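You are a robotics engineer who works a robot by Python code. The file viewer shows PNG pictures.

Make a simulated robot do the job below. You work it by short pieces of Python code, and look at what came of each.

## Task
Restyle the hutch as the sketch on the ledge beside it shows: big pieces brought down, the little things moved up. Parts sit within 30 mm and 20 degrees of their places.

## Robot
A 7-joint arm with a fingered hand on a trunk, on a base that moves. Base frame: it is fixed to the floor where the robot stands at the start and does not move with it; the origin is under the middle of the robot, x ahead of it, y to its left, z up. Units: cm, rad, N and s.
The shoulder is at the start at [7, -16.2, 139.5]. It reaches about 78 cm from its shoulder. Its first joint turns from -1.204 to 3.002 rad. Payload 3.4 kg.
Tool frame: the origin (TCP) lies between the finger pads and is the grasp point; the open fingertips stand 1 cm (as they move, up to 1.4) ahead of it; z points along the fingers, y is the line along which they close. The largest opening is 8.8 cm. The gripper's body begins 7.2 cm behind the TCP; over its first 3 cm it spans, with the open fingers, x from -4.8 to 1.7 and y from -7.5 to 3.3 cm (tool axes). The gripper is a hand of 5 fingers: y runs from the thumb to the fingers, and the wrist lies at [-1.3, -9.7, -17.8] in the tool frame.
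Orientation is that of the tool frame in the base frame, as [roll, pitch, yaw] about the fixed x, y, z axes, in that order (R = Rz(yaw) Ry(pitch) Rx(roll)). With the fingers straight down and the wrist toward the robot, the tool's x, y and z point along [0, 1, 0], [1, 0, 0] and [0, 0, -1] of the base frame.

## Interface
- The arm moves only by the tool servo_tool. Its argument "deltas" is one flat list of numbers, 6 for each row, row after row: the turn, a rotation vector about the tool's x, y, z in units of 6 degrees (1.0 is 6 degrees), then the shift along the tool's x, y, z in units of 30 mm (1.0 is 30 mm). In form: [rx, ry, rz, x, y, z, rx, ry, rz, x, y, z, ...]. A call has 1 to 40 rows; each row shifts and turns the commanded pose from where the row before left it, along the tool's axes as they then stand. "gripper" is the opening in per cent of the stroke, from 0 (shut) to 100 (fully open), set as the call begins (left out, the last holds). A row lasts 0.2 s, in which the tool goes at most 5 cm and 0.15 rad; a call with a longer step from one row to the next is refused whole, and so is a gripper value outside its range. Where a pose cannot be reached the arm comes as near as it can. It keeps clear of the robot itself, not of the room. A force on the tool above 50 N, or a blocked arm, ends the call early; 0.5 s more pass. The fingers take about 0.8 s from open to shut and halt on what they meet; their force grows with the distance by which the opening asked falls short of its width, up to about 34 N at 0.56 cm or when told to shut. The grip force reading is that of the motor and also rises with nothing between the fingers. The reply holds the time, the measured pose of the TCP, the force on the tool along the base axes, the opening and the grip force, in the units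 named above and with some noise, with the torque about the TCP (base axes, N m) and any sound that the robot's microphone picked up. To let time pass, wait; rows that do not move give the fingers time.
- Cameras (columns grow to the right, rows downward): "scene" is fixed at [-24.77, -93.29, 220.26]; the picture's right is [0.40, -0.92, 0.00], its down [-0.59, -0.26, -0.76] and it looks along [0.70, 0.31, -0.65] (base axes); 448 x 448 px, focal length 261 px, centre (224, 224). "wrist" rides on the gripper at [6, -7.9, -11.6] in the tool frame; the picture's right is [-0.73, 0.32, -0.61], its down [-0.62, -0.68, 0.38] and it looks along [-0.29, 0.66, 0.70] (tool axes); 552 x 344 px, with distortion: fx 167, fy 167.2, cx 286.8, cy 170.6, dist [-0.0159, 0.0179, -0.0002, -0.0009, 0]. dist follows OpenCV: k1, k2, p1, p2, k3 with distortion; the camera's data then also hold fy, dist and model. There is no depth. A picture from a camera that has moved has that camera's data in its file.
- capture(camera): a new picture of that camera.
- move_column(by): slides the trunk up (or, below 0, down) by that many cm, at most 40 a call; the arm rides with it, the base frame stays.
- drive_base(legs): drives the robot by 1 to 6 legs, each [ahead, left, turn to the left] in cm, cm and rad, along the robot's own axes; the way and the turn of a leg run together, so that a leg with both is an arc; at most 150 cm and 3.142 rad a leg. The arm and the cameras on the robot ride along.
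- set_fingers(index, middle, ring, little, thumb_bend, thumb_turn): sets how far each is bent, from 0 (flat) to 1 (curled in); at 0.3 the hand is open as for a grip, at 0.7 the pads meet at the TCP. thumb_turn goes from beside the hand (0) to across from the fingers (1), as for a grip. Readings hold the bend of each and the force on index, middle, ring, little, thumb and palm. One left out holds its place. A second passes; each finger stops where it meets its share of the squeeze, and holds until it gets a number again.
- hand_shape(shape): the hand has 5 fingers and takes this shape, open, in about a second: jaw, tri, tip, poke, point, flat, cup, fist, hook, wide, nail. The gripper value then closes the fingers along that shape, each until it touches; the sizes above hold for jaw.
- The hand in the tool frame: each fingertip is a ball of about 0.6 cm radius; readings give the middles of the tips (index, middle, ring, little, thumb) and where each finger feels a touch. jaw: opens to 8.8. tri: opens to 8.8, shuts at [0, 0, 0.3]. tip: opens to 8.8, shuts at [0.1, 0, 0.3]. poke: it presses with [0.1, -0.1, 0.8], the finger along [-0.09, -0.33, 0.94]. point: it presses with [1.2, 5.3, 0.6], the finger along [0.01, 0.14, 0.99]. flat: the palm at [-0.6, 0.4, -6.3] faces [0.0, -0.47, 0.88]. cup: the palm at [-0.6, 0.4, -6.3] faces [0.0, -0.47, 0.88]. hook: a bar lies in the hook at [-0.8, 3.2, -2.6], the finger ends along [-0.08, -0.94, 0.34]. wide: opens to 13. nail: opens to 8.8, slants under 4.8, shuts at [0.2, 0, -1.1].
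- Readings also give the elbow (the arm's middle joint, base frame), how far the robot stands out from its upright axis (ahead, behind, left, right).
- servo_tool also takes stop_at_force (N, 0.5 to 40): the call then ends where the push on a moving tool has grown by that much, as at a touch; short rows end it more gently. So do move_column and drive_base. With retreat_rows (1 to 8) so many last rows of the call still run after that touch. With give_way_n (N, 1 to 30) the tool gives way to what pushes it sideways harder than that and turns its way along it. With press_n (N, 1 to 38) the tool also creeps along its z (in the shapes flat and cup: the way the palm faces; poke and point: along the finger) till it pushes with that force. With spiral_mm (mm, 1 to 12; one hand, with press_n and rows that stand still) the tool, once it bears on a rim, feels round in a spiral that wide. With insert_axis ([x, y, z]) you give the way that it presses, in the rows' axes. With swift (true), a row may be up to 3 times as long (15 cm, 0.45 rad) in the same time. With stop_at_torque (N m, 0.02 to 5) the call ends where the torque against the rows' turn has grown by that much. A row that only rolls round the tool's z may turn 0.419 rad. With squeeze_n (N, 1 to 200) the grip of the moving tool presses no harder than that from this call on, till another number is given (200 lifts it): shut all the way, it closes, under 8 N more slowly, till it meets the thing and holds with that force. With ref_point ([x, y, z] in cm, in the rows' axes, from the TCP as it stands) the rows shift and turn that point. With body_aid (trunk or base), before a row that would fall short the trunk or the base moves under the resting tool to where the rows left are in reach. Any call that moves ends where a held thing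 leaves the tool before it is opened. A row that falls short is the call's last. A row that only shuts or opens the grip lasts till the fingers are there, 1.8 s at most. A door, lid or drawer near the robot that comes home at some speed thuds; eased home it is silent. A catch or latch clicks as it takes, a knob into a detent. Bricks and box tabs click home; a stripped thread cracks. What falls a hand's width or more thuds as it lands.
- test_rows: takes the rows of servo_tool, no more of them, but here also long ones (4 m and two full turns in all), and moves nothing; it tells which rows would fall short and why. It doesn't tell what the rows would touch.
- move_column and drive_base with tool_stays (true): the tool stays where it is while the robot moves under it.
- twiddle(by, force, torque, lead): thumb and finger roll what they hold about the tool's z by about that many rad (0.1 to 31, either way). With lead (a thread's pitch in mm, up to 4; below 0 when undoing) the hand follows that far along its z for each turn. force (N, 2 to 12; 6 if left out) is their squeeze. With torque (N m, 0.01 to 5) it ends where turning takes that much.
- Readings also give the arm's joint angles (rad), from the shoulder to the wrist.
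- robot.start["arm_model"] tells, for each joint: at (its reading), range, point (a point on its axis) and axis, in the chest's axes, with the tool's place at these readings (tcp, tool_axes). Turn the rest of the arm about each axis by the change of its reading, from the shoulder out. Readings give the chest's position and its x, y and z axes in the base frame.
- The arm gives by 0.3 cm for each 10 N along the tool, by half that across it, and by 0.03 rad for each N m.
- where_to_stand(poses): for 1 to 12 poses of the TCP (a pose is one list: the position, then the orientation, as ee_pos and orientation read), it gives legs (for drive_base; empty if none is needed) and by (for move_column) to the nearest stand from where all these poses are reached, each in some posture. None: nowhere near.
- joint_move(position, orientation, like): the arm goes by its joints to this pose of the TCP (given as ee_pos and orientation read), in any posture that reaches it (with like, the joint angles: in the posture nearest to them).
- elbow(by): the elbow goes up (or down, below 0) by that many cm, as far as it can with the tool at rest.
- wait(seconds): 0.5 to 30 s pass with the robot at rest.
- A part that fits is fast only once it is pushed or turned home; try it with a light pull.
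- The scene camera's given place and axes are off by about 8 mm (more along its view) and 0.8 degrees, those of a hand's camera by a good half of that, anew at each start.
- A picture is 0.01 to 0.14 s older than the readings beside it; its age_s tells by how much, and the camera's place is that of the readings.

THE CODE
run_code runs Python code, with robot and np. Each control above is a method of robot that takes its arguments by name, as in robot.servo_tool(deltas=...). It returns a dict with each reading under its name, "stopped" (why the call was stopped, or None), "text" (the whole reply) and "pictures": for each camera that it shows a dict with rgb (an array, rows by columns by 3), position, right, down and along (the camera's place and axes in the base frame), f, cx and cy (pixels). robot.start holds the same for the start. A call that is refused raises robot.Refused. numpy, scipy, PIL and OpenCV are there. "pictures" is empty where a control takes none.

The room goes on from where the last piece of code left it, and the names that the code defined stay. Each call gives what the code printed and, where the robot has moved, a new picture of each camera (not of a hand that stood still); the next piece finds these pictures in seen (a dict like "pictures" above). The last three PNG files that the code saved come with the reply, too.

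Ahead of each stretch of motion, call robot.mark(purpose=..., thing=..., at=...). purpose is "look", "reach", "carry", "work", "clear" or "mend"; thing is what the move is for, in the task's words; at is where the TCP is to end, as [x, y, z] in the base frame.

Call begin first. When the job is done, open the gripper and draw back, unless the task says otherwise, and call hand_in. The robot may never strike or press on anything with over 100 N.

Request:
begin()

```text
The code runs in /workdir/runs/start0.
clock: 0.0
ee_pos: [30.43, 10.71, 154.8]
orientation: [3.142, -0.002, 1.568]
force: [0.3, 0.1, 0.6]
moment: [0.03, 0.0, 0.0]
finger_gap: 8.76
gripper_force: 0.1
shape: jaw
bend: [0.3, 0.3, 0.3, 0.3, 0.3, 0.97]
finger forces: [0.0, 0.0, 0.0, 0.0, 0.0, 0.0]
fingertips: [[0.49, 4.99, 0.21], [-0.89, 4.97, 0.29], [-2.26, 4.93, -0.03], [-3.58, 4.82, -1.56], [-0.02, -4.99, 0.1]]
joint angles: [2.958, 0.068, -1.833, 1.59, -0.824, 1.41, -1.784]
elbow: [13.25, -15.81, 169.7]
trunk travel left (down, up): [-88.1, 5.9]
robot x, y, heading: [-0.16, -0.06, 0.002]
stands out: [36.9, 26.1, 26.1, 26.1]
chest position: [0.04, -0.07, 139.38]
chest axes: [[1.0, 0.0, 0.0], [0.0, 1.0, 0.0006], [0.0, -0.0006, 1.0]]
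at 0 s; pictures: scene, wrist
```

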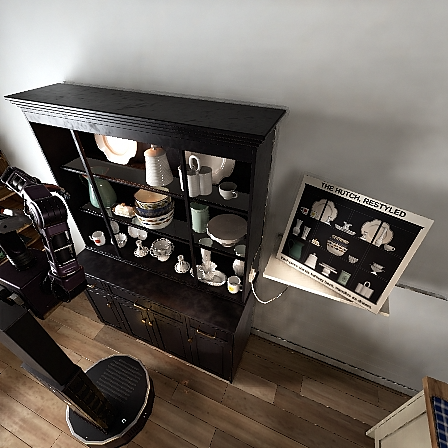

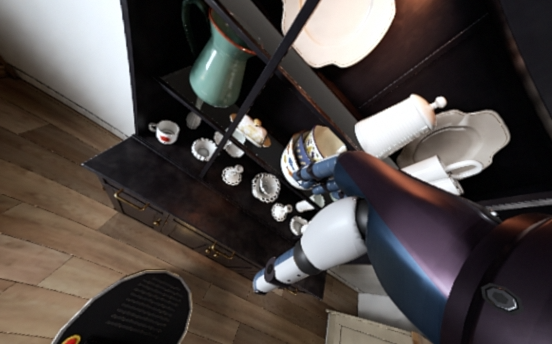

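```python
from PIL import Image
import cv2, json
s=robot.start
print(s.keys())
for k,v in s['pictures'].items():
    print(k,{a:b for a,b in v.items() if a!='rgb'})
print(s['arm_model'])
im=s['pictures']['scene']['rgb']
Image.fromarray(im).crop((265,160,445,325)).resize((1260,1155),Image.LANCZOS).save('sk.png')
Image.fromarray(im).crop((50,110,280,320)).resize((1380,1260),Image.LANCZOS).save('hu.png')
Image.fromarray(s['pictures']['wrist']['rgb']).resize((1656,1032),Image.LANCZOS).save('wr.png')
```

```text
dict_keys(['stopped', 'text', 'clock', 'ee_pos', 'orientation', 'force', 'moment', 'finger_gap', 'gripper_force', 'shape', 'bend', 'finger forces', 'fingertips', 'joint angles', 'elbow', 'trunk travel left (down, up)', 'robot x, y, heading', 'stands out', 'chest position', 'chest axes', 'pictures', 'arm_model'])
scene {'position': array([-24.77, -93.29, 220.26]), 'right': array([ 0.4008, -0.9162,  0.    ]), 'down': array([-0.5913, -0.2587, -0.7638]), 'along': array([ 0.6998,  0.3062, -0.6454]), 'f': 261.1, 'cx': 224.0, 'cy': 224.0, 'age_s': 0.028}
wrist {'position': array([ 22.55,  16.66, 166.46]), 'right': array([ 0.3219, -0.7268,  0.6067]), 'down': array([-0.6806, -0.6231, -0.3854]), 'along': array([ 0.6581, -0.2888, -0.6953]), 'f': 167.0, 'cx': 286.8, 'cy': 170.6, 'fy': 167.2, 'dist': array([-0.0159,  0.0179, -0.0002, -0.0009,  0.    ]), 'model': 'radial', 'age_s': 0.047}
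{'at': [2.95798, 0.06877, -1.83294, 1.59052, -0.82432, 1.40988, -1.7839], 'range': [[-1.15192, 2.96706], [-0.40143, 2.56563], [-2.56563, 2.56563], [0.03491, 2.51327], [-2.86234, 2.86234], [-1.41372, 1.41372], [-3.00197, 3.00197]], 'point': [[7.0, -9.43, 0.01], [7.0, -16.08, 0.01], [8.69, -16.71, 9.1], [13.39, -15.44, 30.36], [16.13, -7.52, 33.14], [20.8, 9.61, 33.11], [24.11, 9.61, 28.72]], 'axis': [[0.0, -1.0, 0.0006], [0.9832, -0.0001, -0.1826], [0.1822, -0.0681, 0.9809], [-0.9463, 0.2587, 0.1937], [0.2633, 0.9647, -0.0021], [-0.7802, 0.2117, -0.5886], [0.6022, -0.0001, -0.7983]], 'slides': [False, False, False, False, False, False, False], 'tcp': [30.5, 10.87, 15.33], 'tool_axes': [[0.0002, 1.0, 0.0], [1.0, -0.0002, 0.0005], [0.0005, 0.0, -1.0]]}
at 0 s; pictures: sk.png, hu.png, wr.png
```

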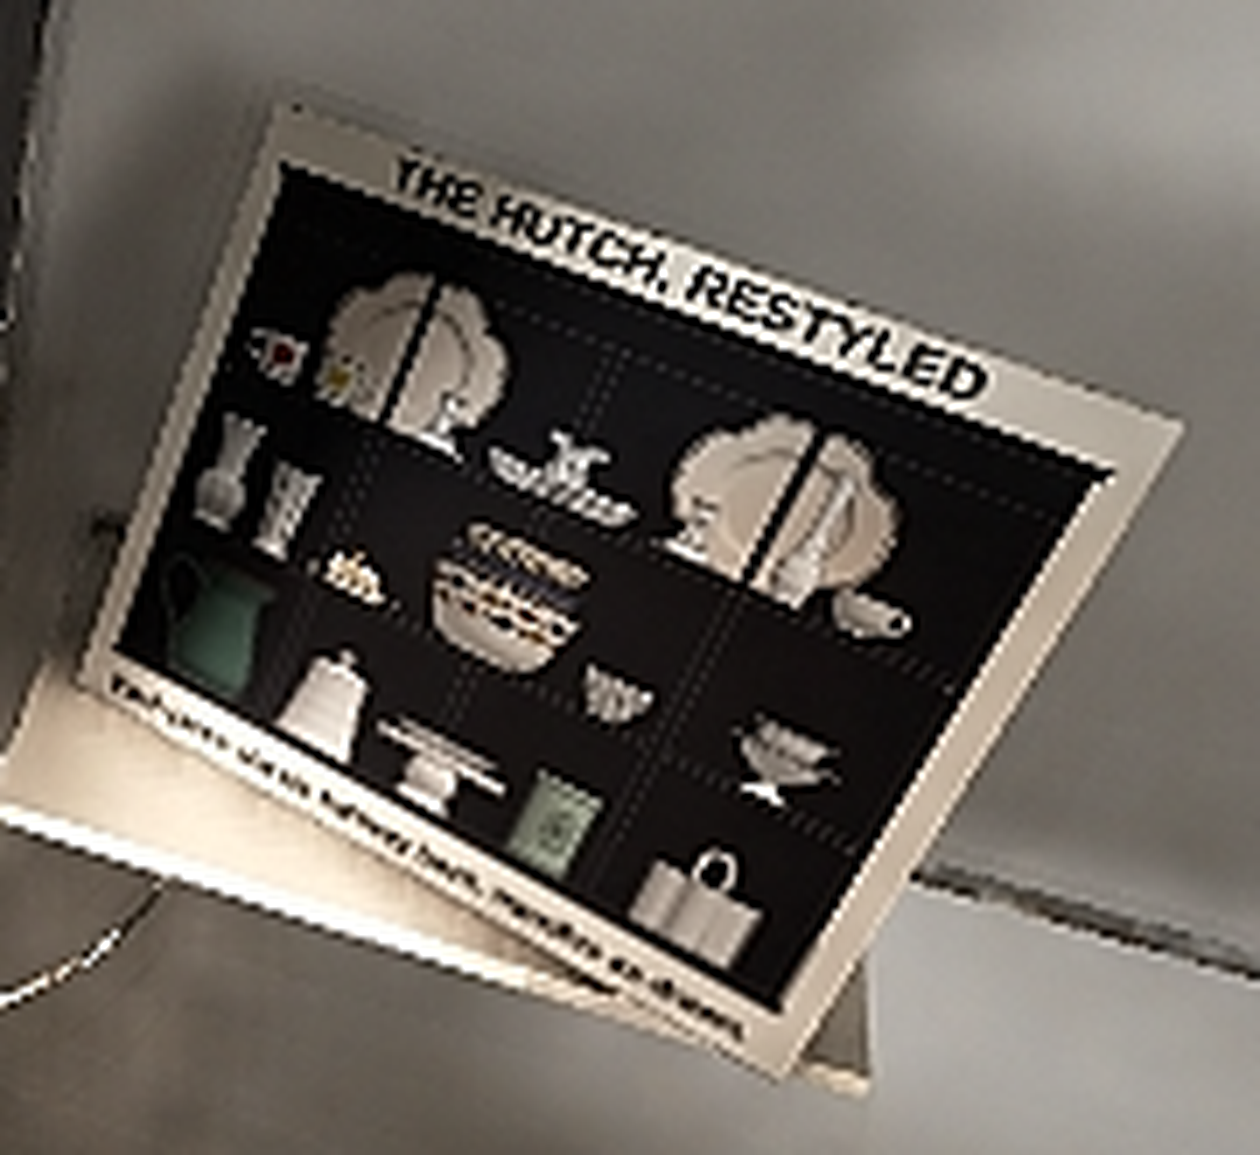

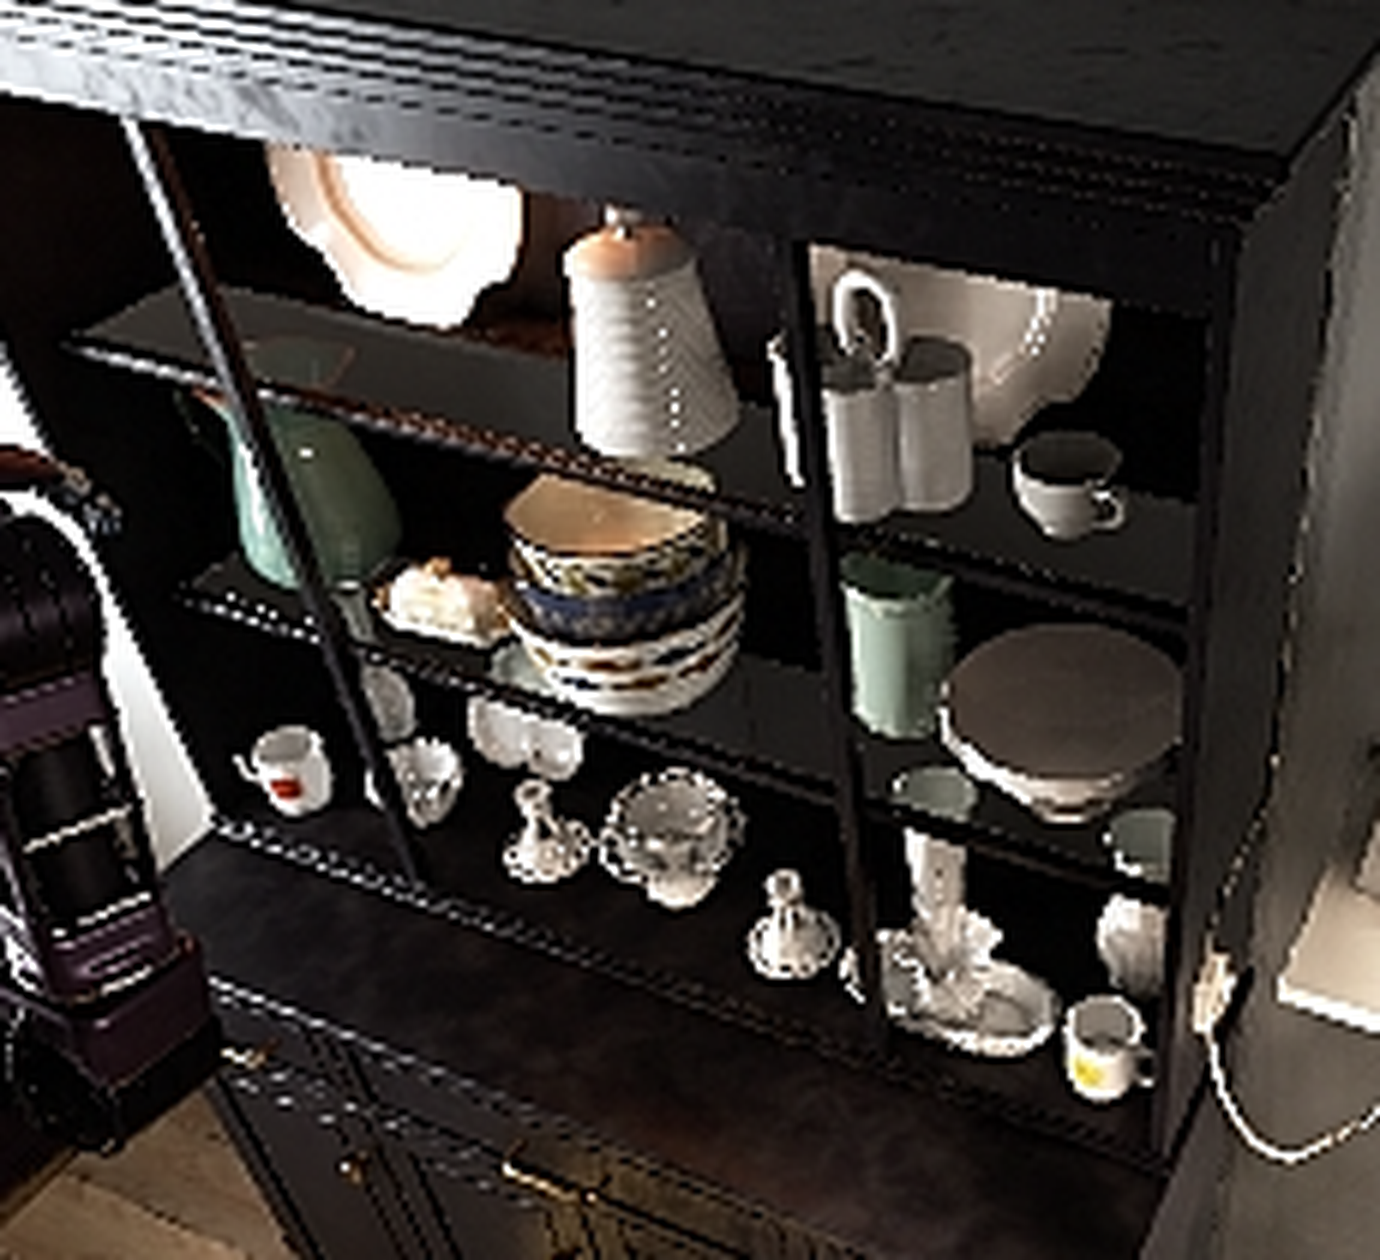

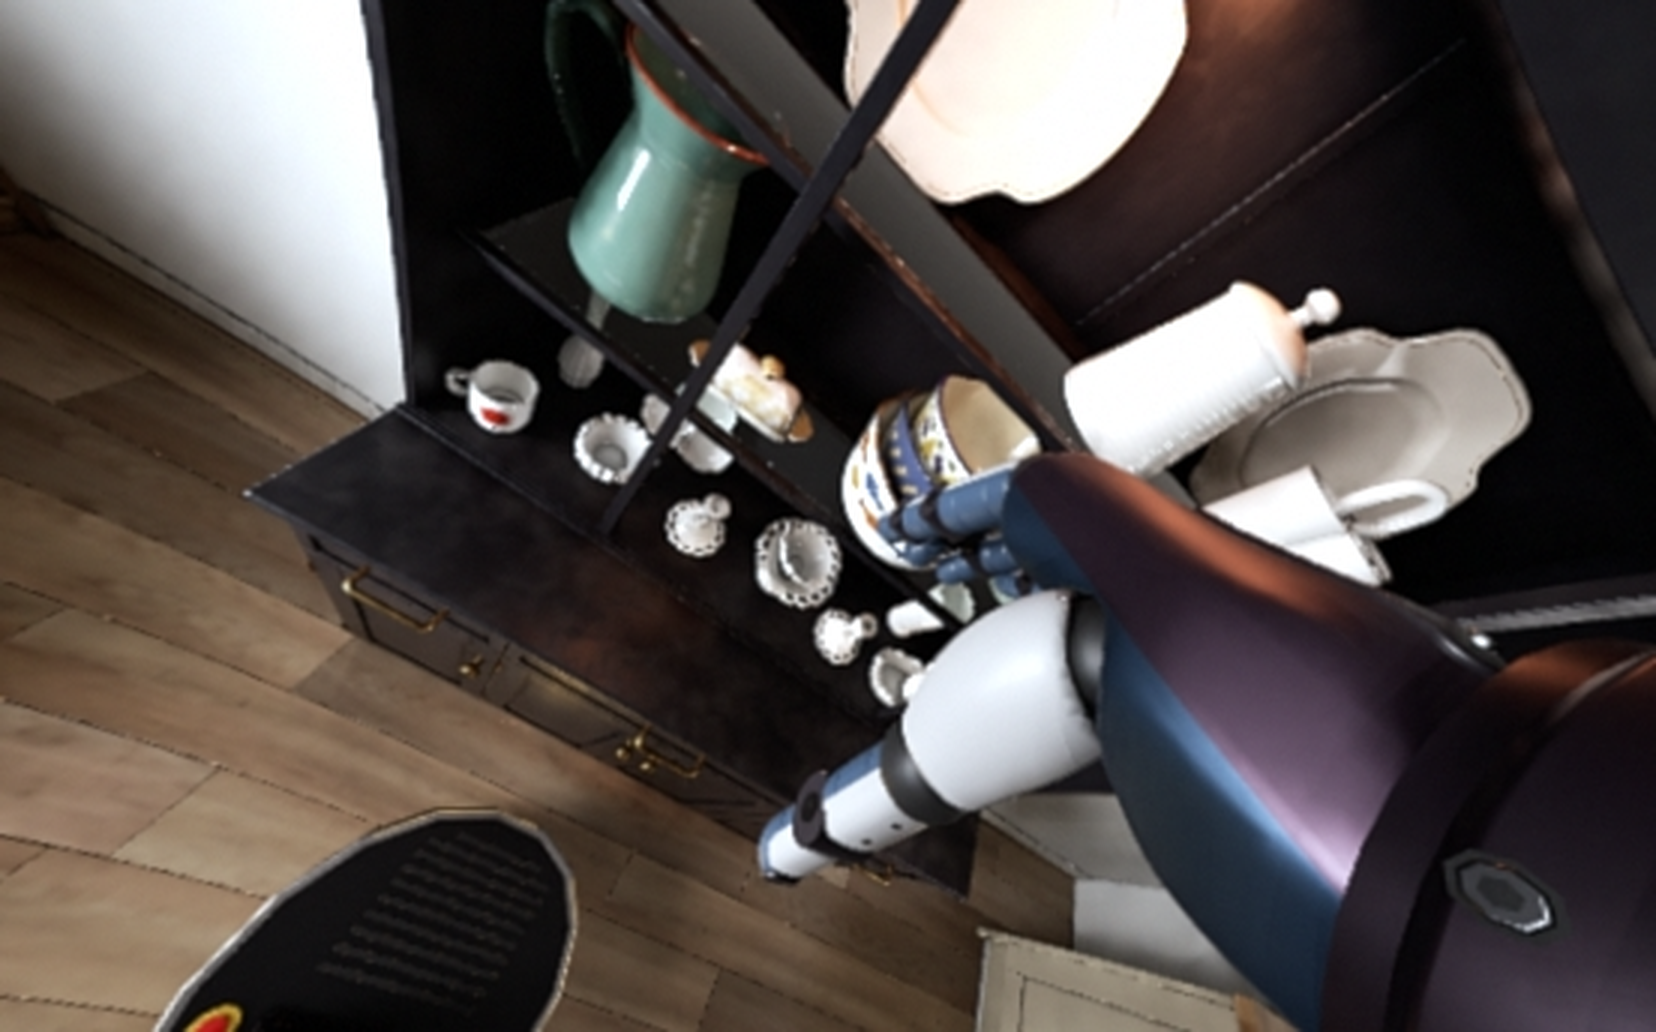

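```python
def cap(cam,n=1):
    ps=[robot.capture(camera=cam)['pictures'][cam] for i in range(n)]
    p=dict(ps[-1]); p['rgb']=np.mean([q['rgb'].astype(float) for q in ps],0)
    return p
S0=cap('scene',12); W0=cap('wrist',8)
def gam(im,g=0.6): return (255*(np.clip(im,0,255)/255.)**g).astype(np.uint8)
def crop(p,box,sc,name,g=1.0,grid=None):
    im=gam(p['rgb'] if isinstance(p,dict) else p,g)
    x0,y0,x1,y1=box
    o=cv2.resize(im[y0:y1,x0:x1],None,fx=sc,fy=sc,interpolation=cv2.INTER_CUBIC)
    if grid:
        for x in range((x0//grid+1)*grid,x1,grid):
            X=int((x-x0+.5)*sc); cv2.line(o,(X,0),(X,8),(255,255,0),1); cv2.putText(o,str(x),(X-12,20),0,0.4,(255,255,0),1)
        for y in range((y0//grid+1)*grid,y1,grid):
            Y=int((y-y0+.5)*sc); cv2.line(o,(0,Y),(8,Y),(255,255,0),1); cv2.putText(o,str(y),(10,Y+4),0,0.4,(255,255,0),1)
    if name: Image.fromarray(o).save(name)
    return o
crop(S0,(0,70,300,400),4,'a.png',0.5,20)
crop(S0,(255,160,445,325),7,'b.png',0.6,10)
crop(W0,(60,0,552,320),3,'c.png',0.5,20)
print(robot.capture(camera='scene')['text'])
```

```text
taken
at 0 s; pictures: a.png, b.png, c.png
```

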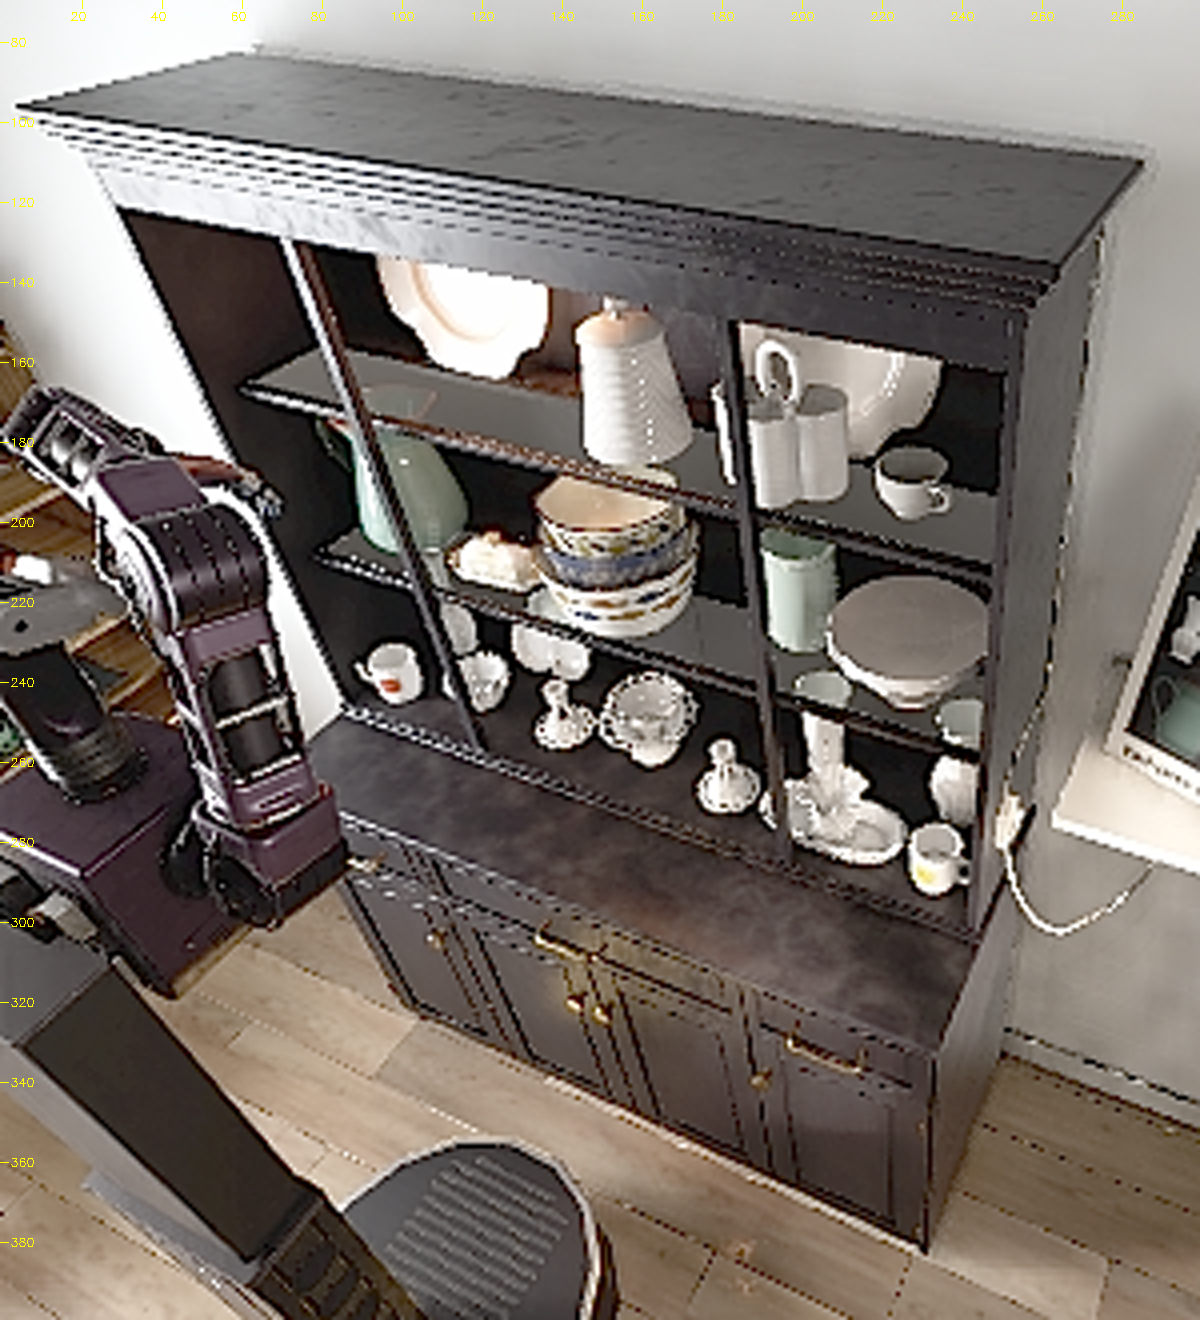

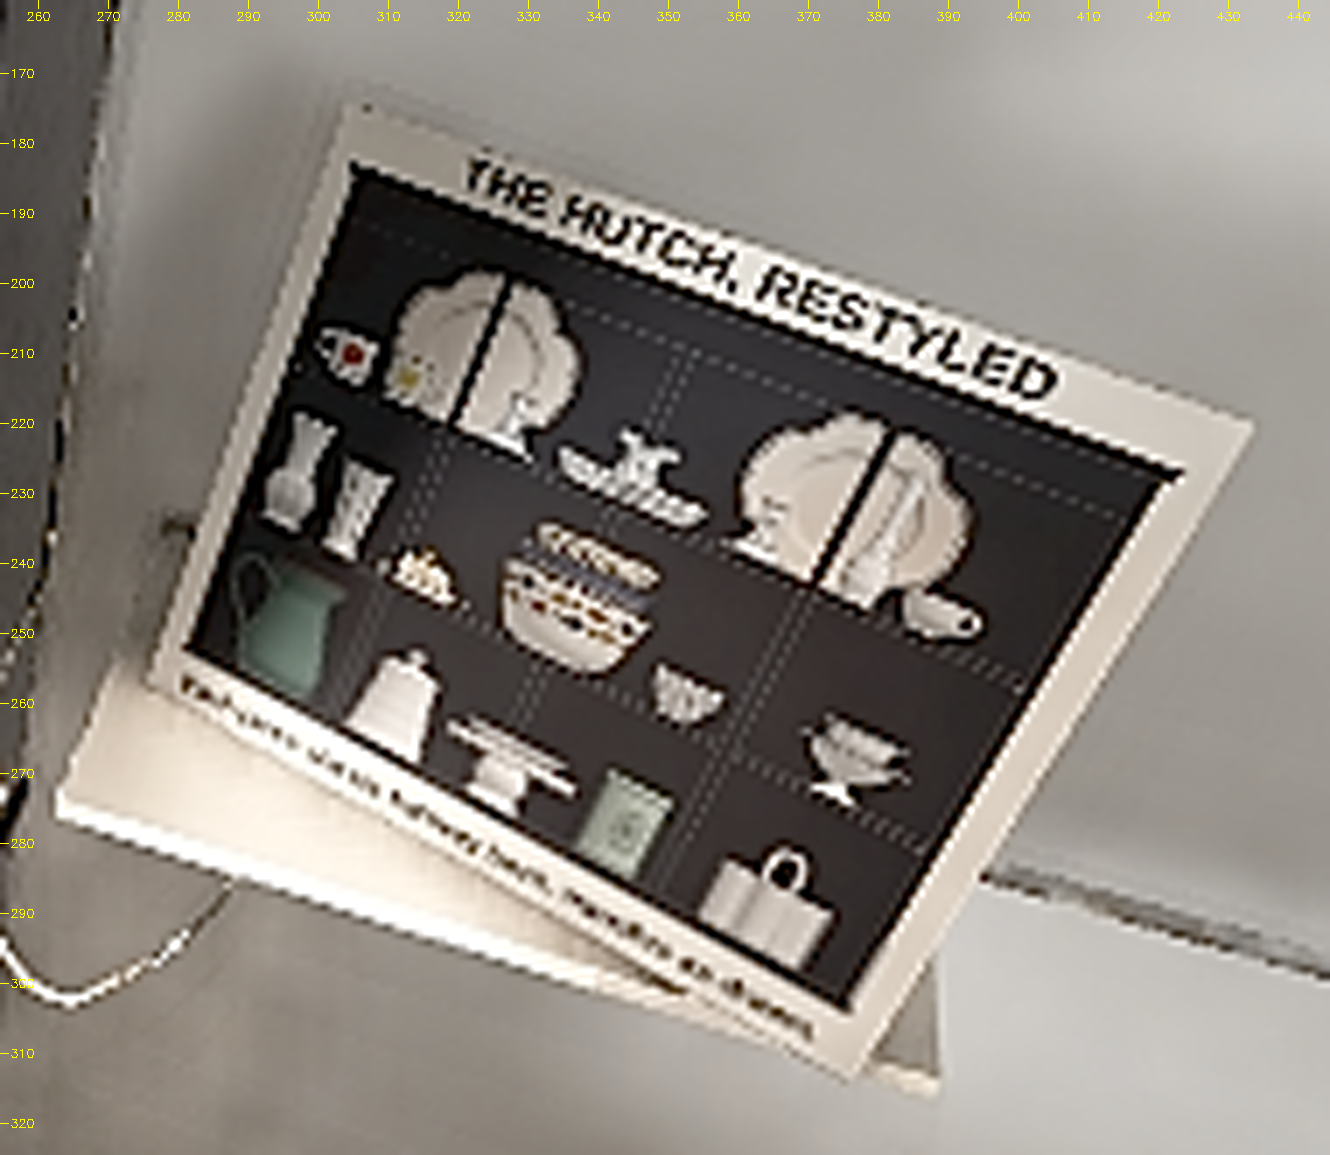

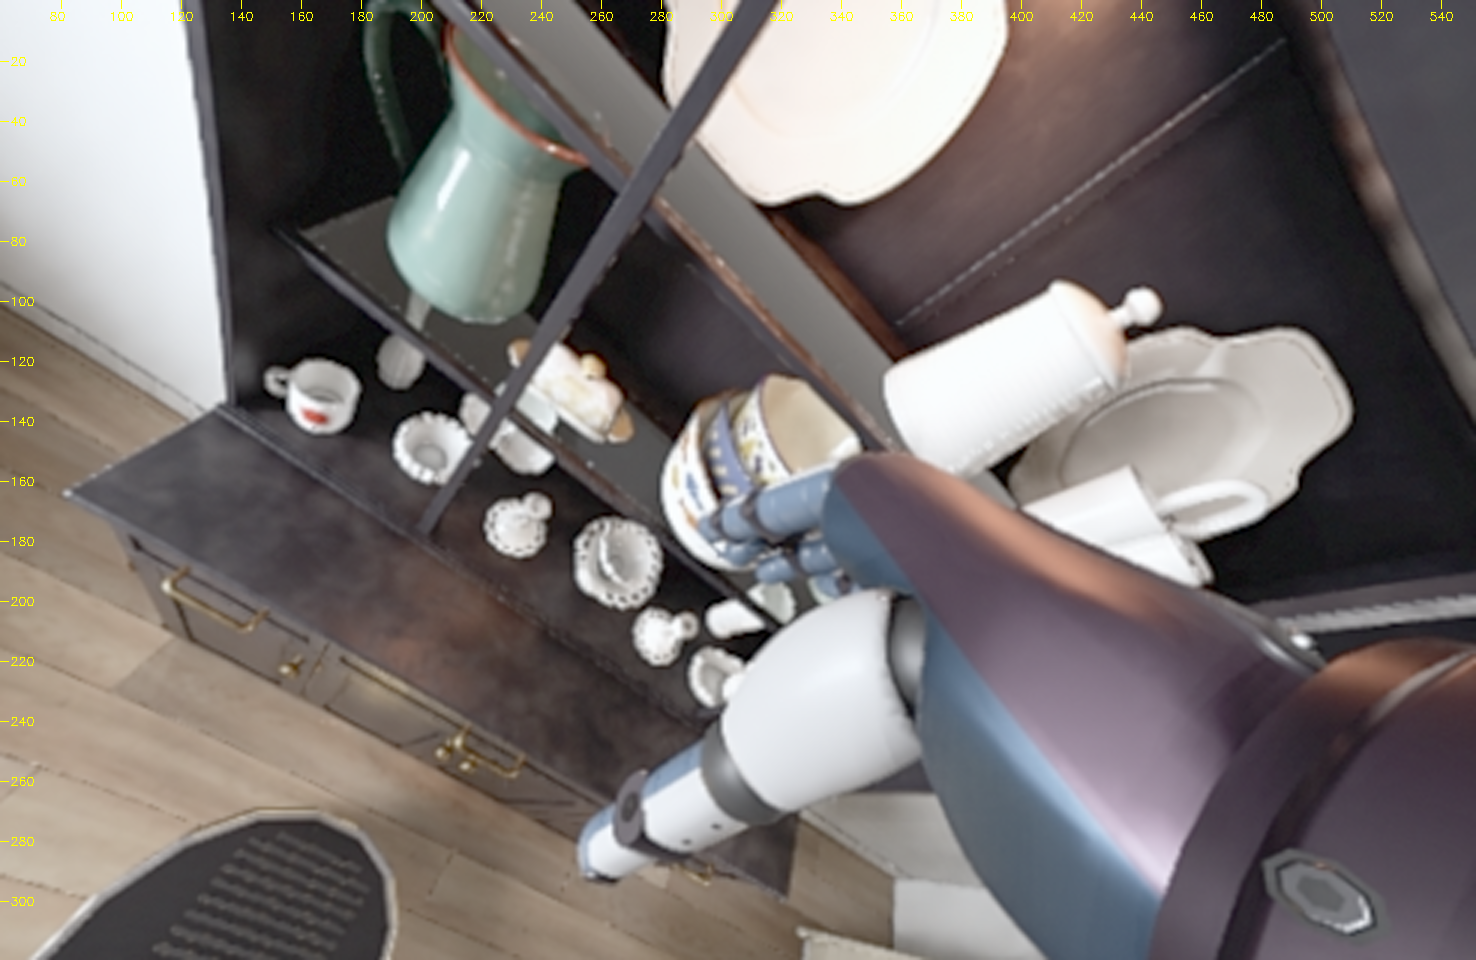

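```python
def ray(p,uv):
    u,v=uv
    if 'dist' in p:
        K=np.array([[p['f'],0,p['cx']],[0,p['fy'],p['cy']],[0,0,1]])
        x,y=cv2.undistortPoints(np.array([[[u,v]]],float),K,np.array(p['dist']))[0,0]
    else:
        x,y=(u-p['cx'])/p['f'],(v-p['cy'])/p['f']
    d=x*np.array(p['right'])+y*np.array(p['down'])+np.array(p['along'])
    return np.array(p['position'],float),d/np.linalg.norm(d)
def proj(p,P):
    P=np.atleast_2d(np.array(P,float))-p['position']
    c=np.stack([P@p['right'],P@p['down'],P@p['along']],1)
    if 'dist' in p:
        x=c[:,0]/c[:,2];y=c[:,1]/c[:,2];k1,k2,p1,p2,k3=p['dist'];r2=x*x+y*y
        f=1+k1*r2+k2*r2**2+k3*r2**3
        xd=x*f+2*p1*x*y+p2*(r2+2*x*x); yd=y*f+p1*(r2+2*y*y)+2*p2*x*y
        return np.stack([xd*p['f']+p['cx'],yd*p['fy']+p['cy']],1)
    return np.stack([c[:,0]/c[:,2]*p['f']+p['cx'],c[:,1]/c[:,2]*p['f']+p['cy']],1)
def tri(*obs):
    A=np.zeros((3,3));b=np.zeros(3);rs=[]
    for p,uv in obs:
        o,d=ray(p,uv);M=np.eye(3)-np.outer(d,d);A+=M;b+=M@o;rs.append((o,M))
    X=np.linalg.solve(A,b)
    return X.round(2),[round(float(np.linalg.norm(M@(X-o))),2) for o,M in rs]
def onpl(p,uv,ax,val):
    o,d=ray(p,uv);return (o+d*(val-o[ax])/d[ax]).round(2)
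sa=lambda X,Y:(X/4-.5,Y/4+70-.5)
wc=lambda X,Y:(X/3+60-.5,Y/3-.5)
for n,a,b in [('post L foot',(480,750),(425,535)),('left side foot',(345,708),(228,405)),('counter FR',(935,1055),(790,897)),('mid shelf FL',(313,557),(275,228)),
 ('red spot',(392,685),(315,416)),('candle1 top',(556,687),(537,505)),('candle2 top',(721,748),(685,624)),('jar knob',(616,300),(1143,305)),('butter knob',(493,538),(592,366)),('knob L',(436,937),(290,667))]:
    print(n,tri((S0,sa(*a)),(W0,wc(*b))))
print('floor',onpl(S0,sa(925,1252),2,0),onpl(S0,sa(410,1012),2,0))
src=np.float32([(352,160),(1188,470),(850,1015),(185,648)])/7+np.float32([254.5,159.5])
H=cv2.getPerspectiveTransform(src,np.float32([(60,100),(1260,100),(1260,1000),(60,1000)]))
Image.fromarray(cv2.warpPerspective(gam(S0['rgb'],.6),H,(1320,1100),flags=cv2.INTER_CUBIC)).save('a.png')
```

```text
post L foot (array([58.21, 21.07, 87.72]), [0.02, 0.02])
left side foot (array([57.6 , 51.27, 86.59]), [0.28, 0.28])
counter FR (array([ 41.24, -70.22,  85.33]), [0.7, 0.7])
mid shelf FL (array([ 62.7 ,  50.01, 117.04]), [0.1, 0.1])
red spot (array([61.46, 42.18, 91.98]), [0.14, 0.14])
candle1 top (array([69.04, 11.16, 96.85]), [0.08, 0.08])
candle2 top (array([ 68.12, -21.86,  97.05]), [0.01, 0.01])
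jar knob (array([ 73.94, -12.4 , 167.43]), [0.02, 0.02])
butter knob (array([ 71.67,  18.19, 124.16]), [0.08, 0.08])
knob L (array([39.09, 24.29, 56.81]), [0.27, 0.27])
floor [ 44.98 -68.37   0.  ] [43.52 56.93  0.  ]
at 0 s; pictures: a.png
```

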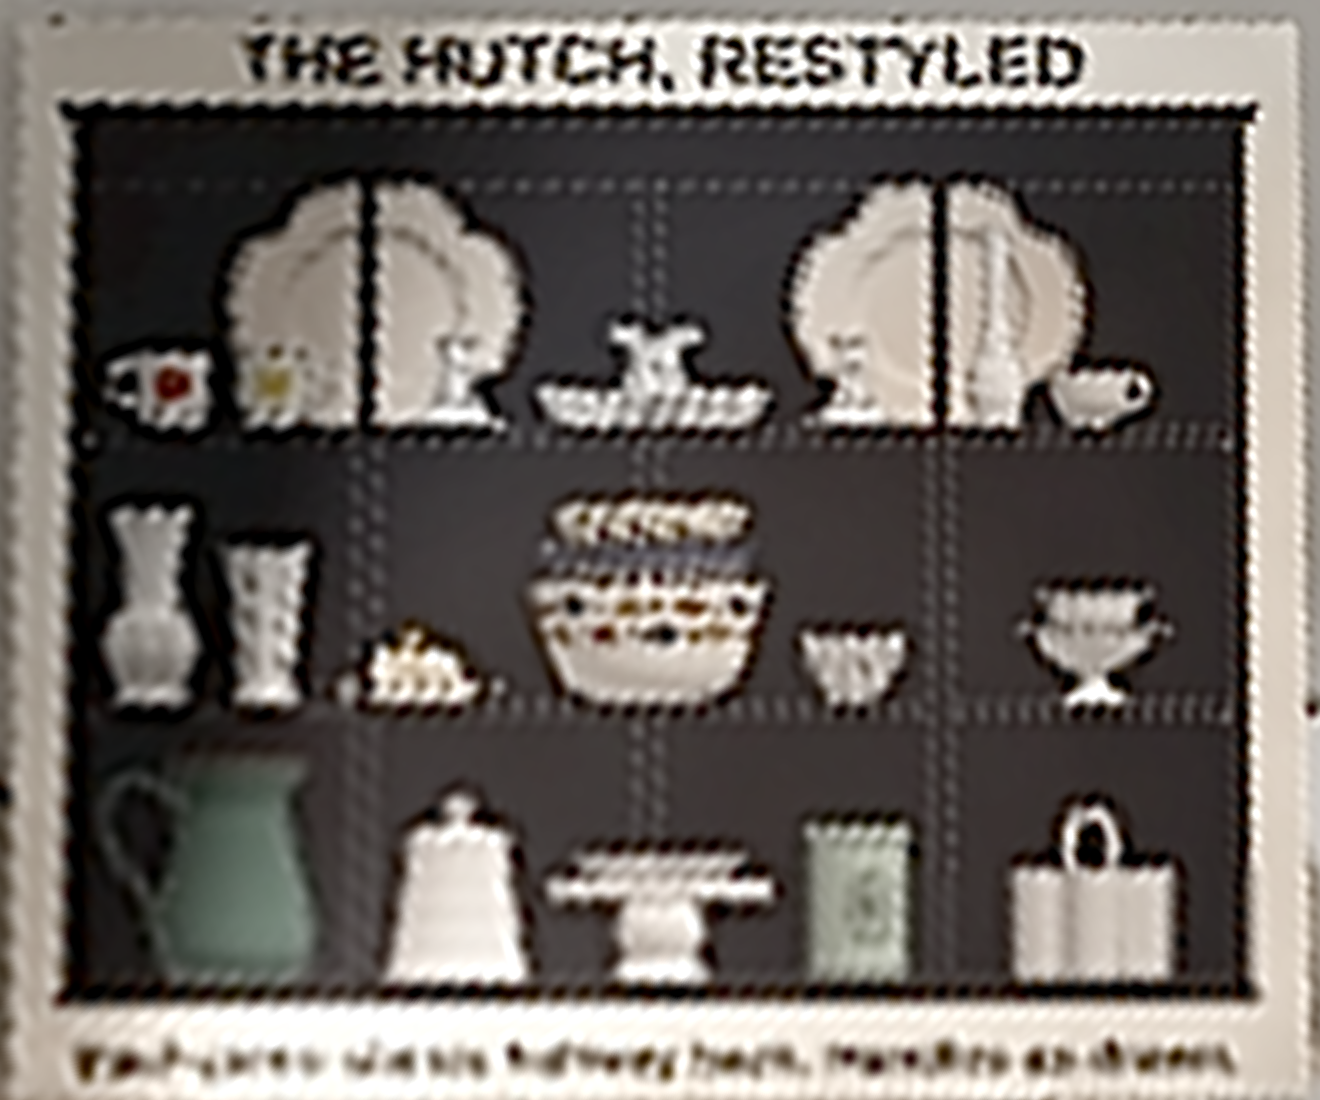

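```python
from scipy.spatial.transform import Rotation as Rot, Slerp
from scipy.optimize import least_squares
AM=robot.start['arm_model']
q0=np.array(AM['at']);AP=np.array(AM['point']);AX=np.array(AM['axis']);AX/=np.linalg.norm(AX,axis=1)[:,None];QR=np.array(AM['range'])
T0R=Rot.from_matrix(np.array(AM['tool_axes']).T).as_matrix();T0p=np.array(AM['tcp'])
def rodr(a,t):
    K=np.array([[0,-a[2],a[1]],[a[2],0,-a[0]],[-a[1],a[0],0]]);return np.eye(3)+np.sin(t)*K+(1-np.cos(t))*K@K
def fk(q):
    R=np.eye(3);t=np.zeros(3);pts=[]
    for i in range(7):
        pts.append(R@AP[i]+t)
        Ri=rodr(AX[i],q[i]-q0[i]);t=t+R@(AP[i]-Ri@AP[i]);R=R@Ri
    return R@T0p+t,R@T0R,np.array(pts)
def ori(yaw,pitch,roll=0):
    # side grasp: z heading yaw (deg, + left), pitched down; x up; roll about z
    y,p=np.radians(yaw),np.radians(pitch)
    z=np.array([np.cos(y)*np.cos(p),np.sin(y)*np.cos(p),-np.sin(p)]);yy=np.array([np.sin(y),-np.cos(y),0]);x=np.cross(yy,z)
    return np.stack([x,yy,z],1)@rodr([0,0,1],np.radians(roll))
def eul(R): return Rot.from_matrix(R).as_euler('xyz').tolist()
def Rof(r): return Rot.from_euler('xyz',r['orientation']).as_matrix()
def ik(p,R,chest,qi,head=0,w=0.02):
    C=rodr([0,0,1],head);p=C.T@(np.array(p)-chest);R=C.T@R
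    def f(q):
        a,B,_=fk(q);return np.r_[a-p,30*Rot.from_matrix(B.T@R).as_rotvec(),w*(q-qi)]
    s=least_squares(f,np.clip(qi,QR[:,0]+.03,QR[:,1]-.03),bounds=(QR[:,0]+.02,QR[:,1]-.02))
    return s.x,np.linalg.norm(s.fun[:6]),(fk(s.x)[2]@C.T+chest)
np.set_printoptions(precision=2,suppress=True,linewidth=160)
print(fk(np.zeros(7)))
ch=np.array(robot.start['chest position'])
for P,R in [((35,0,135),ori(40,10)),((45,8,105),ori(35,20)),((69,11,96),ori(35,20)),((72,11,156),ori(35,20))]:
    for qi in [np.array([.3,.3,0,1.5,0,0,0]),q0]:
        q,e,pts=ik(P,R,ch,qi);print(P,q,round(e,2),pts[3],pts[5])
# more hutch points
for n,a,ax,v in [('postR foot',(785,866),2,87.5),('right side foot',(972,935),2,87.5),('top shelf FL',(243,389),0,62.7),('top shelf BL',(322,350),2,146.5),('hdr L',(118,207),0,58),('hdr postL',(292,240),0,58),('hdr postR',(735,322),0,58),('hdr R',(1008,375),0,58),('crown FL',(18,106),0,52),('crown FR',(1058,270),0,52),('wall floor',(1003,1030),2,8)]:
    print(n,onpl(S0,sa(*a),ax,v))
```

```text
(array([  4.02, -14.86, -77.02]), array([[-0. ,  0.8, -0.6],
       [ 1. , -0. , -0. ],
       [-0. , -0.6, -0.8]]), array([[  7.  ,  -9.43,   0.01],
       [  7.  , -16.08,   0.02],
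       [  7.  , -16.08,  -9.25],
       [  9.84, -16.1 , -30.87],
       [  6.99, -16.1 , -39.23],
       [  6.98, -16.11, -56.98],
       [  6.98, -16.11, -62.48]]))
(35, 0, 135) [ 0.01 -0.38 -1.02  2.49 -1.18 -1.39  1.67] 8.06 [  8.84  -2.41 111.64] [ 17.98   4.78 135.19]
(35, 0, 135) [ 2.79 -0.38 -2.15  2.49 -1.99  1.39  1.27] 8.56 [ 18.01  -2.42 164.95] [ 19.22   4.51 139.64]
(45, 8, 105) [-0.3  -0.38 -0.44  1.74 -1.36 -0.49  2.3 ] 0.0 [  1.04  -3.55 111.69] [ 25.4    6.11 109.9 ]
(45, 8, 105) [ 1.51 -0.2  -2.55  1.66 -2.77  1.39  0.81] 9.28 [ 36.81  -8.53 135.18] [ 33.01   5.99 113.63]
(69, 11, 96) [ 0.75 -0.38 -0.33  0.2   1.24  0.55  0.32] 4.99 [ 28.37  -3.84 120.54] [ 46.43   6.6  104.57]
(69, 11, 96) [ 0.94 -0.38 -2.55  0.18 -2.84  0.68  0.45] 5.21 [ 28.4   -3.26 120.96] [ 46.84   7.41 105.6 ]
(72, 11, 156) [ 1.73 -0.38 -0.37  0.59 -0.23 -1.18  1.97] 0.0 [ 34.54  -3.68 146.49] [ 52.4    9.11 160.9 ]
(72, 11, 156) [ 2.24 -0.3  -2.43  0.59 -1.45  0.79 -0.65] 0.0 [ 31.07  -5.34 155.76] [ 52.4    9.11 160.9 ]
postR foot [ 58.09 -38.07  87.5 ]
right side foot [ 58.27 -68.66  87.5 ]
top shelf FL [ 62.7   48.57 147.95]
top shelf BL [ 78.71  50.8  146.5 ]
hdr L [ 58.    49.5  175.18]
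hdr postL [ 58.    19.88 175.43]
hdr postR [ 58.   -39.55 176.15]
hdr R [ 58.   -67.89 176.25]
crown FL [ 52.    48.6  188.35]
crown FR [ 52.   -73.1  188.94]
wall floor [ 88.87 -68.17   8.  ]
at 0 s; pictures: none, as the robot has not moved
```

```python
SH=np.array([7,-16.08,0.]);WR=np.array([-1.26,-9.7,-17.78])
def ikm(p,R,chest,qi,head=0):
    # IK that prefers joint margin
    C=rodr([0,0,1],head);p=C.T@(np.array(p,float)-chest);R=C.T@R
    mid=QR.mean(1);half=(QR[:,1]-QR[:,0])/2
    def f(q):
        a,B,_=fk(q);return np.r_[a-p,30*Rot.from_matrix(B.T@R).as_rotvec(),0.3*((q-mid)/half)**4]
    s=least_squares(f,np.clip(qi,QR[:,0]+.03,QR[:,1]-.03),bounds=(QR[:,0]+.02,QR[:,1]-.02),max_nfev=40)
    return s.x,np.linalg.norm(s.fun[:6]),(fk(s.x)[2]@C.T+chest)
import time;t=time.time()
R=ori(35,15)
for dx in (38,45,65):
  print('dx',dx,' (TCP from shoulder); cols dy=+10,0,-10,-20,-30')
  for dz in (30,15,0,-15,-30):
    row=[]
    for dy in (10,0,-10,-20,-30):
        best=None
        for qi in ([.5,.5,-.5,1.5,-.5,-.8,1.5],[.5,.5,-.5,1.5,2,.8,-1.]):
            q,e,pts=ikm(SH+[dx,dy,dz],R,np.zeros(3),np.array(qi))
            m=np.min(np.minimum(q-QR[:,0],QR[:,1]-q))
            row.append('%5.2f'%(m if e<.3 else -e))
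        row.append('|')
    print(dz,' '.join(row))
print(time.time()-t)
```

```text
dx 38  (TCP from shoulder); cols dy=+10,0,-10,-20,-30
30  0.10 -17.38 |  0.08 -8.40 |  0.08 -2.28 |  0.09  0.48 |  0.12  0.49 |
15 -2.85 -13.12 |  0.05 -14.07 |  0.15 -4.04 |  0.29  0.03 |  0.35  0.72 |
0 -5.94 -5.93 | -5.23 -8.44 | -1.77 -1.76 |  0.21  0.21 |  0.53  0.48 |
-15 -1.03 -1.01 | -2.27 -2.26 |  0.05  0.05 |  0.30  0.02 |  0.64  0.58 |
-30  0.40  0.40 |  0.36  0.36 |  0.45  0.45 |  0.66  0.66 |  0.65  0.69 |
dx 45  (TCP from shoulder); cols dy=+10,0,-10,-20,-30
30  0.17 -12.37 |  0.18 -4.17 |  0.21 -1.73 |  0.24  0.31 |  0.26  0.42 |
15 -0.70 -9.82 |  0.14 -10.46 |  0.27 -14.46 |  0.39  0.04 |  0.52  0.74 |
0 -3.16 -3.15 |  0.02 -5.38 |  0.18 -0.61 |  0.42  0.25 |  0.70  0.52 |
-15  0.21  0.12 |  0.17 -0.96 |  0.27  0.02 |  0.49  0.17 |  0.82  0.40 |
-30  0.47  0.49 |  0.55  0.41 |  0.64  0.49 |  0.85  0.75 |  1.12  1.09 |
dx 65  (TCP from shoulder); cols dy=+10,0,-10,-20,-30
30  0.41  0.09 |  0.41  0.18 |  0.22  0.21 | -2.67 -2.67 | -6.46 -6.46 |
15  0.20  0.09 |  0.32  0.09 |  0.44  0.15 |  0.58  0.78 | -0.93 -0.93 |
0  0.25  0.02 |  0.34 -1.62 |  0.51 -3.87 |  0.71 -0.65 |  0.67  0.67 |
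-15  0.49  0.03 |  0.63 -3.14 |  0.76  0.02 |  0.89  0.32 |  0.48  0.48 |
-30  0.32  0.49 |  0.50  0.36 |  0.72  0.58 |  0.42  0.42 | -3.79 -3.80 |
24.236449003219604
at 0 s; pictures: none, as the robot has not moved
```

```python
ch=np.array([0,42,130.])
R=ori(35,8);P=(42,6,143)
q1,e,pts=ikm(P,R,ch,np.array([.5,.5,-.5,1.5,-.5,-.8,1.5]));print(q1,e,pts[3],pts[5])
for s in np.linspace(0,1,11):
    a,B,pts=fk(q0+(q1-q0)*s);print(round(s,1),a+ch,pts[3]+ch,pts[5]+ch)
print(robot.where_to_stand(poses=[[[69,11,96],eul(ori(35,20))],[[72,11,156],eul(ori(35,15))]])['text'])
```

```text
[-0.42  1.33  1.26  2.24  1.18 -1.07  2.02] 0.0039397558857051825 [  5.81  -4.71 125.23] [ 21.87   3.73 144.23]
0.0 [ 30.5   52.87 145.33] [ 13.39  26.56 160.36] [ 20.8   51.61 163.11]
0.1 [ 23.41  59.97 145.73] [ 22.26  22.76 156.83] [ 24.03  48.38 162.37]
0.2 [ 19.84  59.53 154.84] [ 29.2   18.74 150.46] [ 28.33  42.44 161.76]
0.3 [ 24.16  51.75 164.74] [ 33.21  14.63 142.18] [ 33.26  34.39 159.48]
0.4 [ 33.38  39.51 168.79] [ 33.74  10.56 133.33] [ 37.1   25.24 154.86]
0.5 [ 41.88  26.34 166.01] [ 30.91   6.7  125.43] [ 38.17  16.24 148.81]
0.6 [ 46.21  15.03 159.57] [ 25.51   3.23 119.79] [ 35.95   8.61 143.29]
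0.7 [ 46.44   7.17 153.22] [ 18.87   0.27 117.23] [ 31.47   3.31 140.08]
0.8 [ 44.65   3.33 148.79] [ 12.55  -2.06 117.81] [ 26.63   0.84 139.8 ]
0.9 [ 42.93   3.24 145.9 ] [  7.91  -3.71 120.89] [ 23.18   1.16 141.69]
1.0 [ 42.   6. 143.] [  5.81  -4.71 125.23] [ 21.87   3.73 144.23]
Traceback (most recent call last):
  File "code6", line 7, in <module>
    print(robot.where_to_stand(poses=[[[69,11,96],eul(ori(35,20))],[[72,11,156],eul(ori(35,15))]])['text'])
          ~~~~~~~~~~~~~~~~~~~~^^^^^^^^^^^^^^^^^^^^^^^^^^^^^^^^^^^^^^^^^^^^^^^^^^^^^^^^^^^^^^^^^^^^
Refused: a pose must be a list of 6 entries
at 0 s; pictures: none, as the robot has not moved
```

```python
LOG=[]
def rep(r,tag=''):
    global last
    last=r
    print(tag,'t',r['clock'],'pos',r['ee_pos'],'F',r['force'],'M',r['moment'],'gap',r['finger_gap'],'ff',r['finger forces'],'q',r['joint angles'],'elb',r['elbow'],'base',r['robot x, y, heading'],'chz',r['chest position'][2],'STOP' if r['stopped'] else '',r['stopped'] or '')
    return r
robot.mark(purpose='reach',thing='left candlestick',at=[42,6,152])
r=rep(robot.drive_base(legs=[[0,42,0]]))
r=rep(robot.joint_move(position=[42,6,152],orientation=eul(ori(35,8)),like=q1.tolist()))
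print(r['text'])
W1=cap('wrist',6);S1=cap('scene',8)
def virt(p,yaw=0,pitch=0,f=500,size=(1400,1000),g=.6,name=None):
    # upright pinhole view from the same place
    R=ori(yaw,pitch);al=R[:,2];ri=R[:,1];dn=-R[:,0]
    W,Hh=size;u,v=np.meshgrid(np.arange(W)-W/2,np.arange(Hh)-Hh/2)
    D=(u[...,None]*ri+v[...,None]*dn)/f+al
    uv=proj(p,D.reshape(-1,3)+p['position']).reshape(Hh,W,2).astype(np.float32)
    uv[(D@p['along'])<0.15]=-100
    o=cv2.remap(gam(p['rgb'],g),uv[...,0],uv[...,1],cv2.INTER_CUBIC)
    V=dict(rgb=o,position=np.array(p['position']),right=ri,down=dn,along=al,f=f,cx=W/2,cy=Hh/2)
    if name: show(V,name)
    return V
def show(V,name,step=100):
    o=V['rgb'].copy();Hh,W=o.shape[:2]
    for x in range(step,W,step): cv2.line(o,(x,0),(x,10),(255,255,0),1);cv2.putText(o,str(x),(x-14,22),0,.45,(255,255,0),1)
    for y in range(step,Hh,step): cv2.line(o,(0,y),(10,y),(255,255,0),1);cv2.putText(o,str(y),(12,y+4),0,.45,(255,255,0),1)
    Image.fromarray(o).save(name)
V1=virt(W1,0,15,450,(1500,1200),name='a.png')
crop(S1,(0,70,300,400),4,'b.png',0.5,20);
```

```text
t 2.5 pos [30.65, 53.45, 154.83] F [1.0, 0.3, 0.3] M [0.0, -0.02, 0.0] gap 8.76 ff [0.0, 0.0, 0.0, 0.0, 0.0, 0.0] q [2.958, 0.072, -1.833, 1.593, -0.824, 1.41, -1.784] elb [13.02, 27.01, 169.67] base [0.15, 42.79, -0.003] chz 139.43  
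Traceback (most recent call last):
  File "code7", line 10, in <module>
    r=rep(robot.joint_move(position=[42,6,152],orientation=eul(ori(35,8)),like=q1.tolist()))
          ~~~~~~~~~~~~~~~~^^^^^^^^^^^^^^^^^^^^^^^^^^^^^^^^^^^^^^^^^^^^^^^^^^^^^^^^^^^^^^^^^
Refused: it found no way there; nothing moved
at 2 s; pictures: scene, wrist
```

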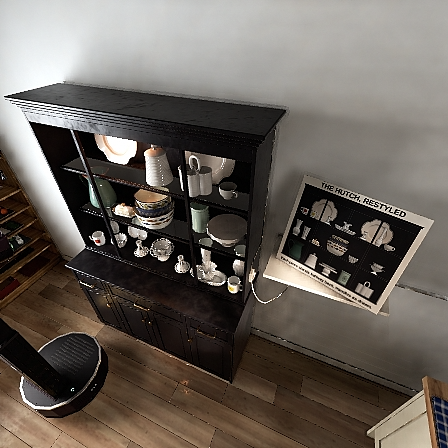

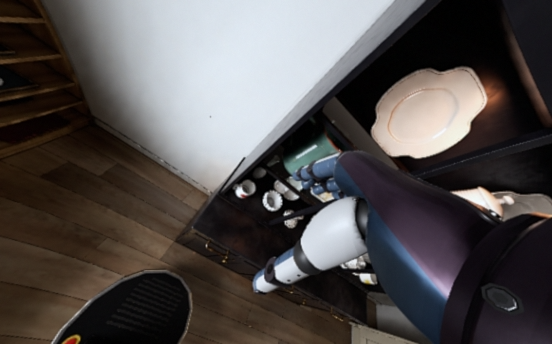

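```python
W1=cap('wrist',6);S1=cap('scene',10)
def virt(p,yaw=0,pitch=0,f=500,size=(1400,1000),g=.6,name=None):
    R=ori(yaw,pitch);al=R[:,2];ri=R[:,1];dn=-R[:,0]
    W,Hh=size;u,v=np.meshgrid(np.arange(W)-W/2,np.arange(Hh)-Hh/2)
    D=(u[...,None]*ri+v[...,None]*dn)/f+al
    uv=proj(p,D.reshape(-1,3)+p['position']).reshape(Hh,W,2).astype(np.float32)
    uv[(D@p['along'])<0.15]=-100
    o=cv2.remap(gam(p['rgb'],g),uv[...,0],uv[...,1],cv2.INTER_CUBIC)
    V=dict(rgb=o,position=np.array(p['position']),right=ri,down=dn,along=al,f=f,cx=W/2,cy=Hh/2)
    if name: show(V,name)
    return V
def show(V,name,step=100):
    o=V['rgb'].copy();Hh,W=o.shape[:2]
    for x in range(step,W,step): cv2.line(o,(x,0),(x,10),(255,255,0),1);cv2.putText(o,str(x),(x-14,22),0,.45,(255,255,0),1)
    for y in range(step,Hh,step): cv2.line(o,(0,y),(10,y),(255,255,0),1);cv2.putText(o,str(y),(12,y+4),0,.45,(255,255,0),1)
    Image.fromarray(o).save(name)
def cur(): return np.array(last['ee_pos'],float),Rof(last)
def poses(wps,start=None,v=3.5,w=0.12,blend=3.0,ease=True):
    """wps: list of (pos,R[,speed cm/row]); gives poses per row on a rounded path"""
    p0,R0=start if start is not None else cur()
    Ps=[np.array(p0,float)];Rs=[R0];T=[0.]
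    for wp in wps:
        p=np.array(wp[0],float) if wp[0] is not None else Ps[-1];R=wp[1] if wp[1] is not None else Rs[-1]
        vv=wp[2] if len(wp)>2 else v
        dt=max(np.linalg.norm(p-Ps[-1])/vv,np.linalg.norm(Rot.from_matrix(Rs[-1].T@R).as_rotvec())/w,1e-3)
        Ps.append(p);Rs.append(R);T.append(T[-1]+dt)
    Ps=np.array(Ps);T=np.array(T);sl=Slerp(T,Rot.from_matrix(np.array(Rs)))
    b=0.9 if ease else 0.
    n=max(1,int(np.ceil(T[-1]+2*b)));out=[]
    for i in range(1,n+1):
        t=-b+(T[-1]+2*b)*i/n
        ts=np.clip(t+np.linspace(-b,b,9),0,T[-1])
        out.append((np.array([np.interp(ts,T,Ps[:,k]).mean() for k in range(3)]),sl(ts).mean().as_matrix()))
    return out
def rows_of(ps,start=None):
    p,R=start if start is not None else cur();d=[]
    for p2,R2 in ps:
        d+=list(Rot.from_matrix(R.T@R2).as_rotvec()/np.radians(6))+list(R.T@(p2-p)/3.);p,R=p2,R2
    return [float(round(x,5)) for x in d]
def test(wps,**k):
    d=rows_of(poses(wps,**k));r=robot.test_rows(deltas=d[:240]);print(len(d)//6,'rows:',r['text']);return r
test([((42,6,152),ori(35,8))])
test([((36,20,152),ori(60,50,-40)),((42,6,150),ori(35,8))])
crop(S1,(50,110,280,320),6,'b.png',0.5,10);
V1=virt(W1,-35,45,700,(1300,1100),name='a.png')
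```

```text
16 rows: every row is in reach
fingertips at the last pose, as now bent (base frame): [[45.1, 1.9, 152.3], [45.0, 1.7, 150.9], [44.6, 1.4, 149.5], [43.1, 0.6, 148.5], [39.2, 9.9, 151.8]]
22 rows: every row is in reach
fingertips at the last pose, as now bent (base frame): [[45.1, 1.9, 150.3], [45.1, 1.7, 148.9], [44.7, 1.5, 147.5], [43.1, 0.6, 146.4], [39.3, 9.9, 149.8]]
at 2 s; pictures: scene, wrist, b.png, a.png
```

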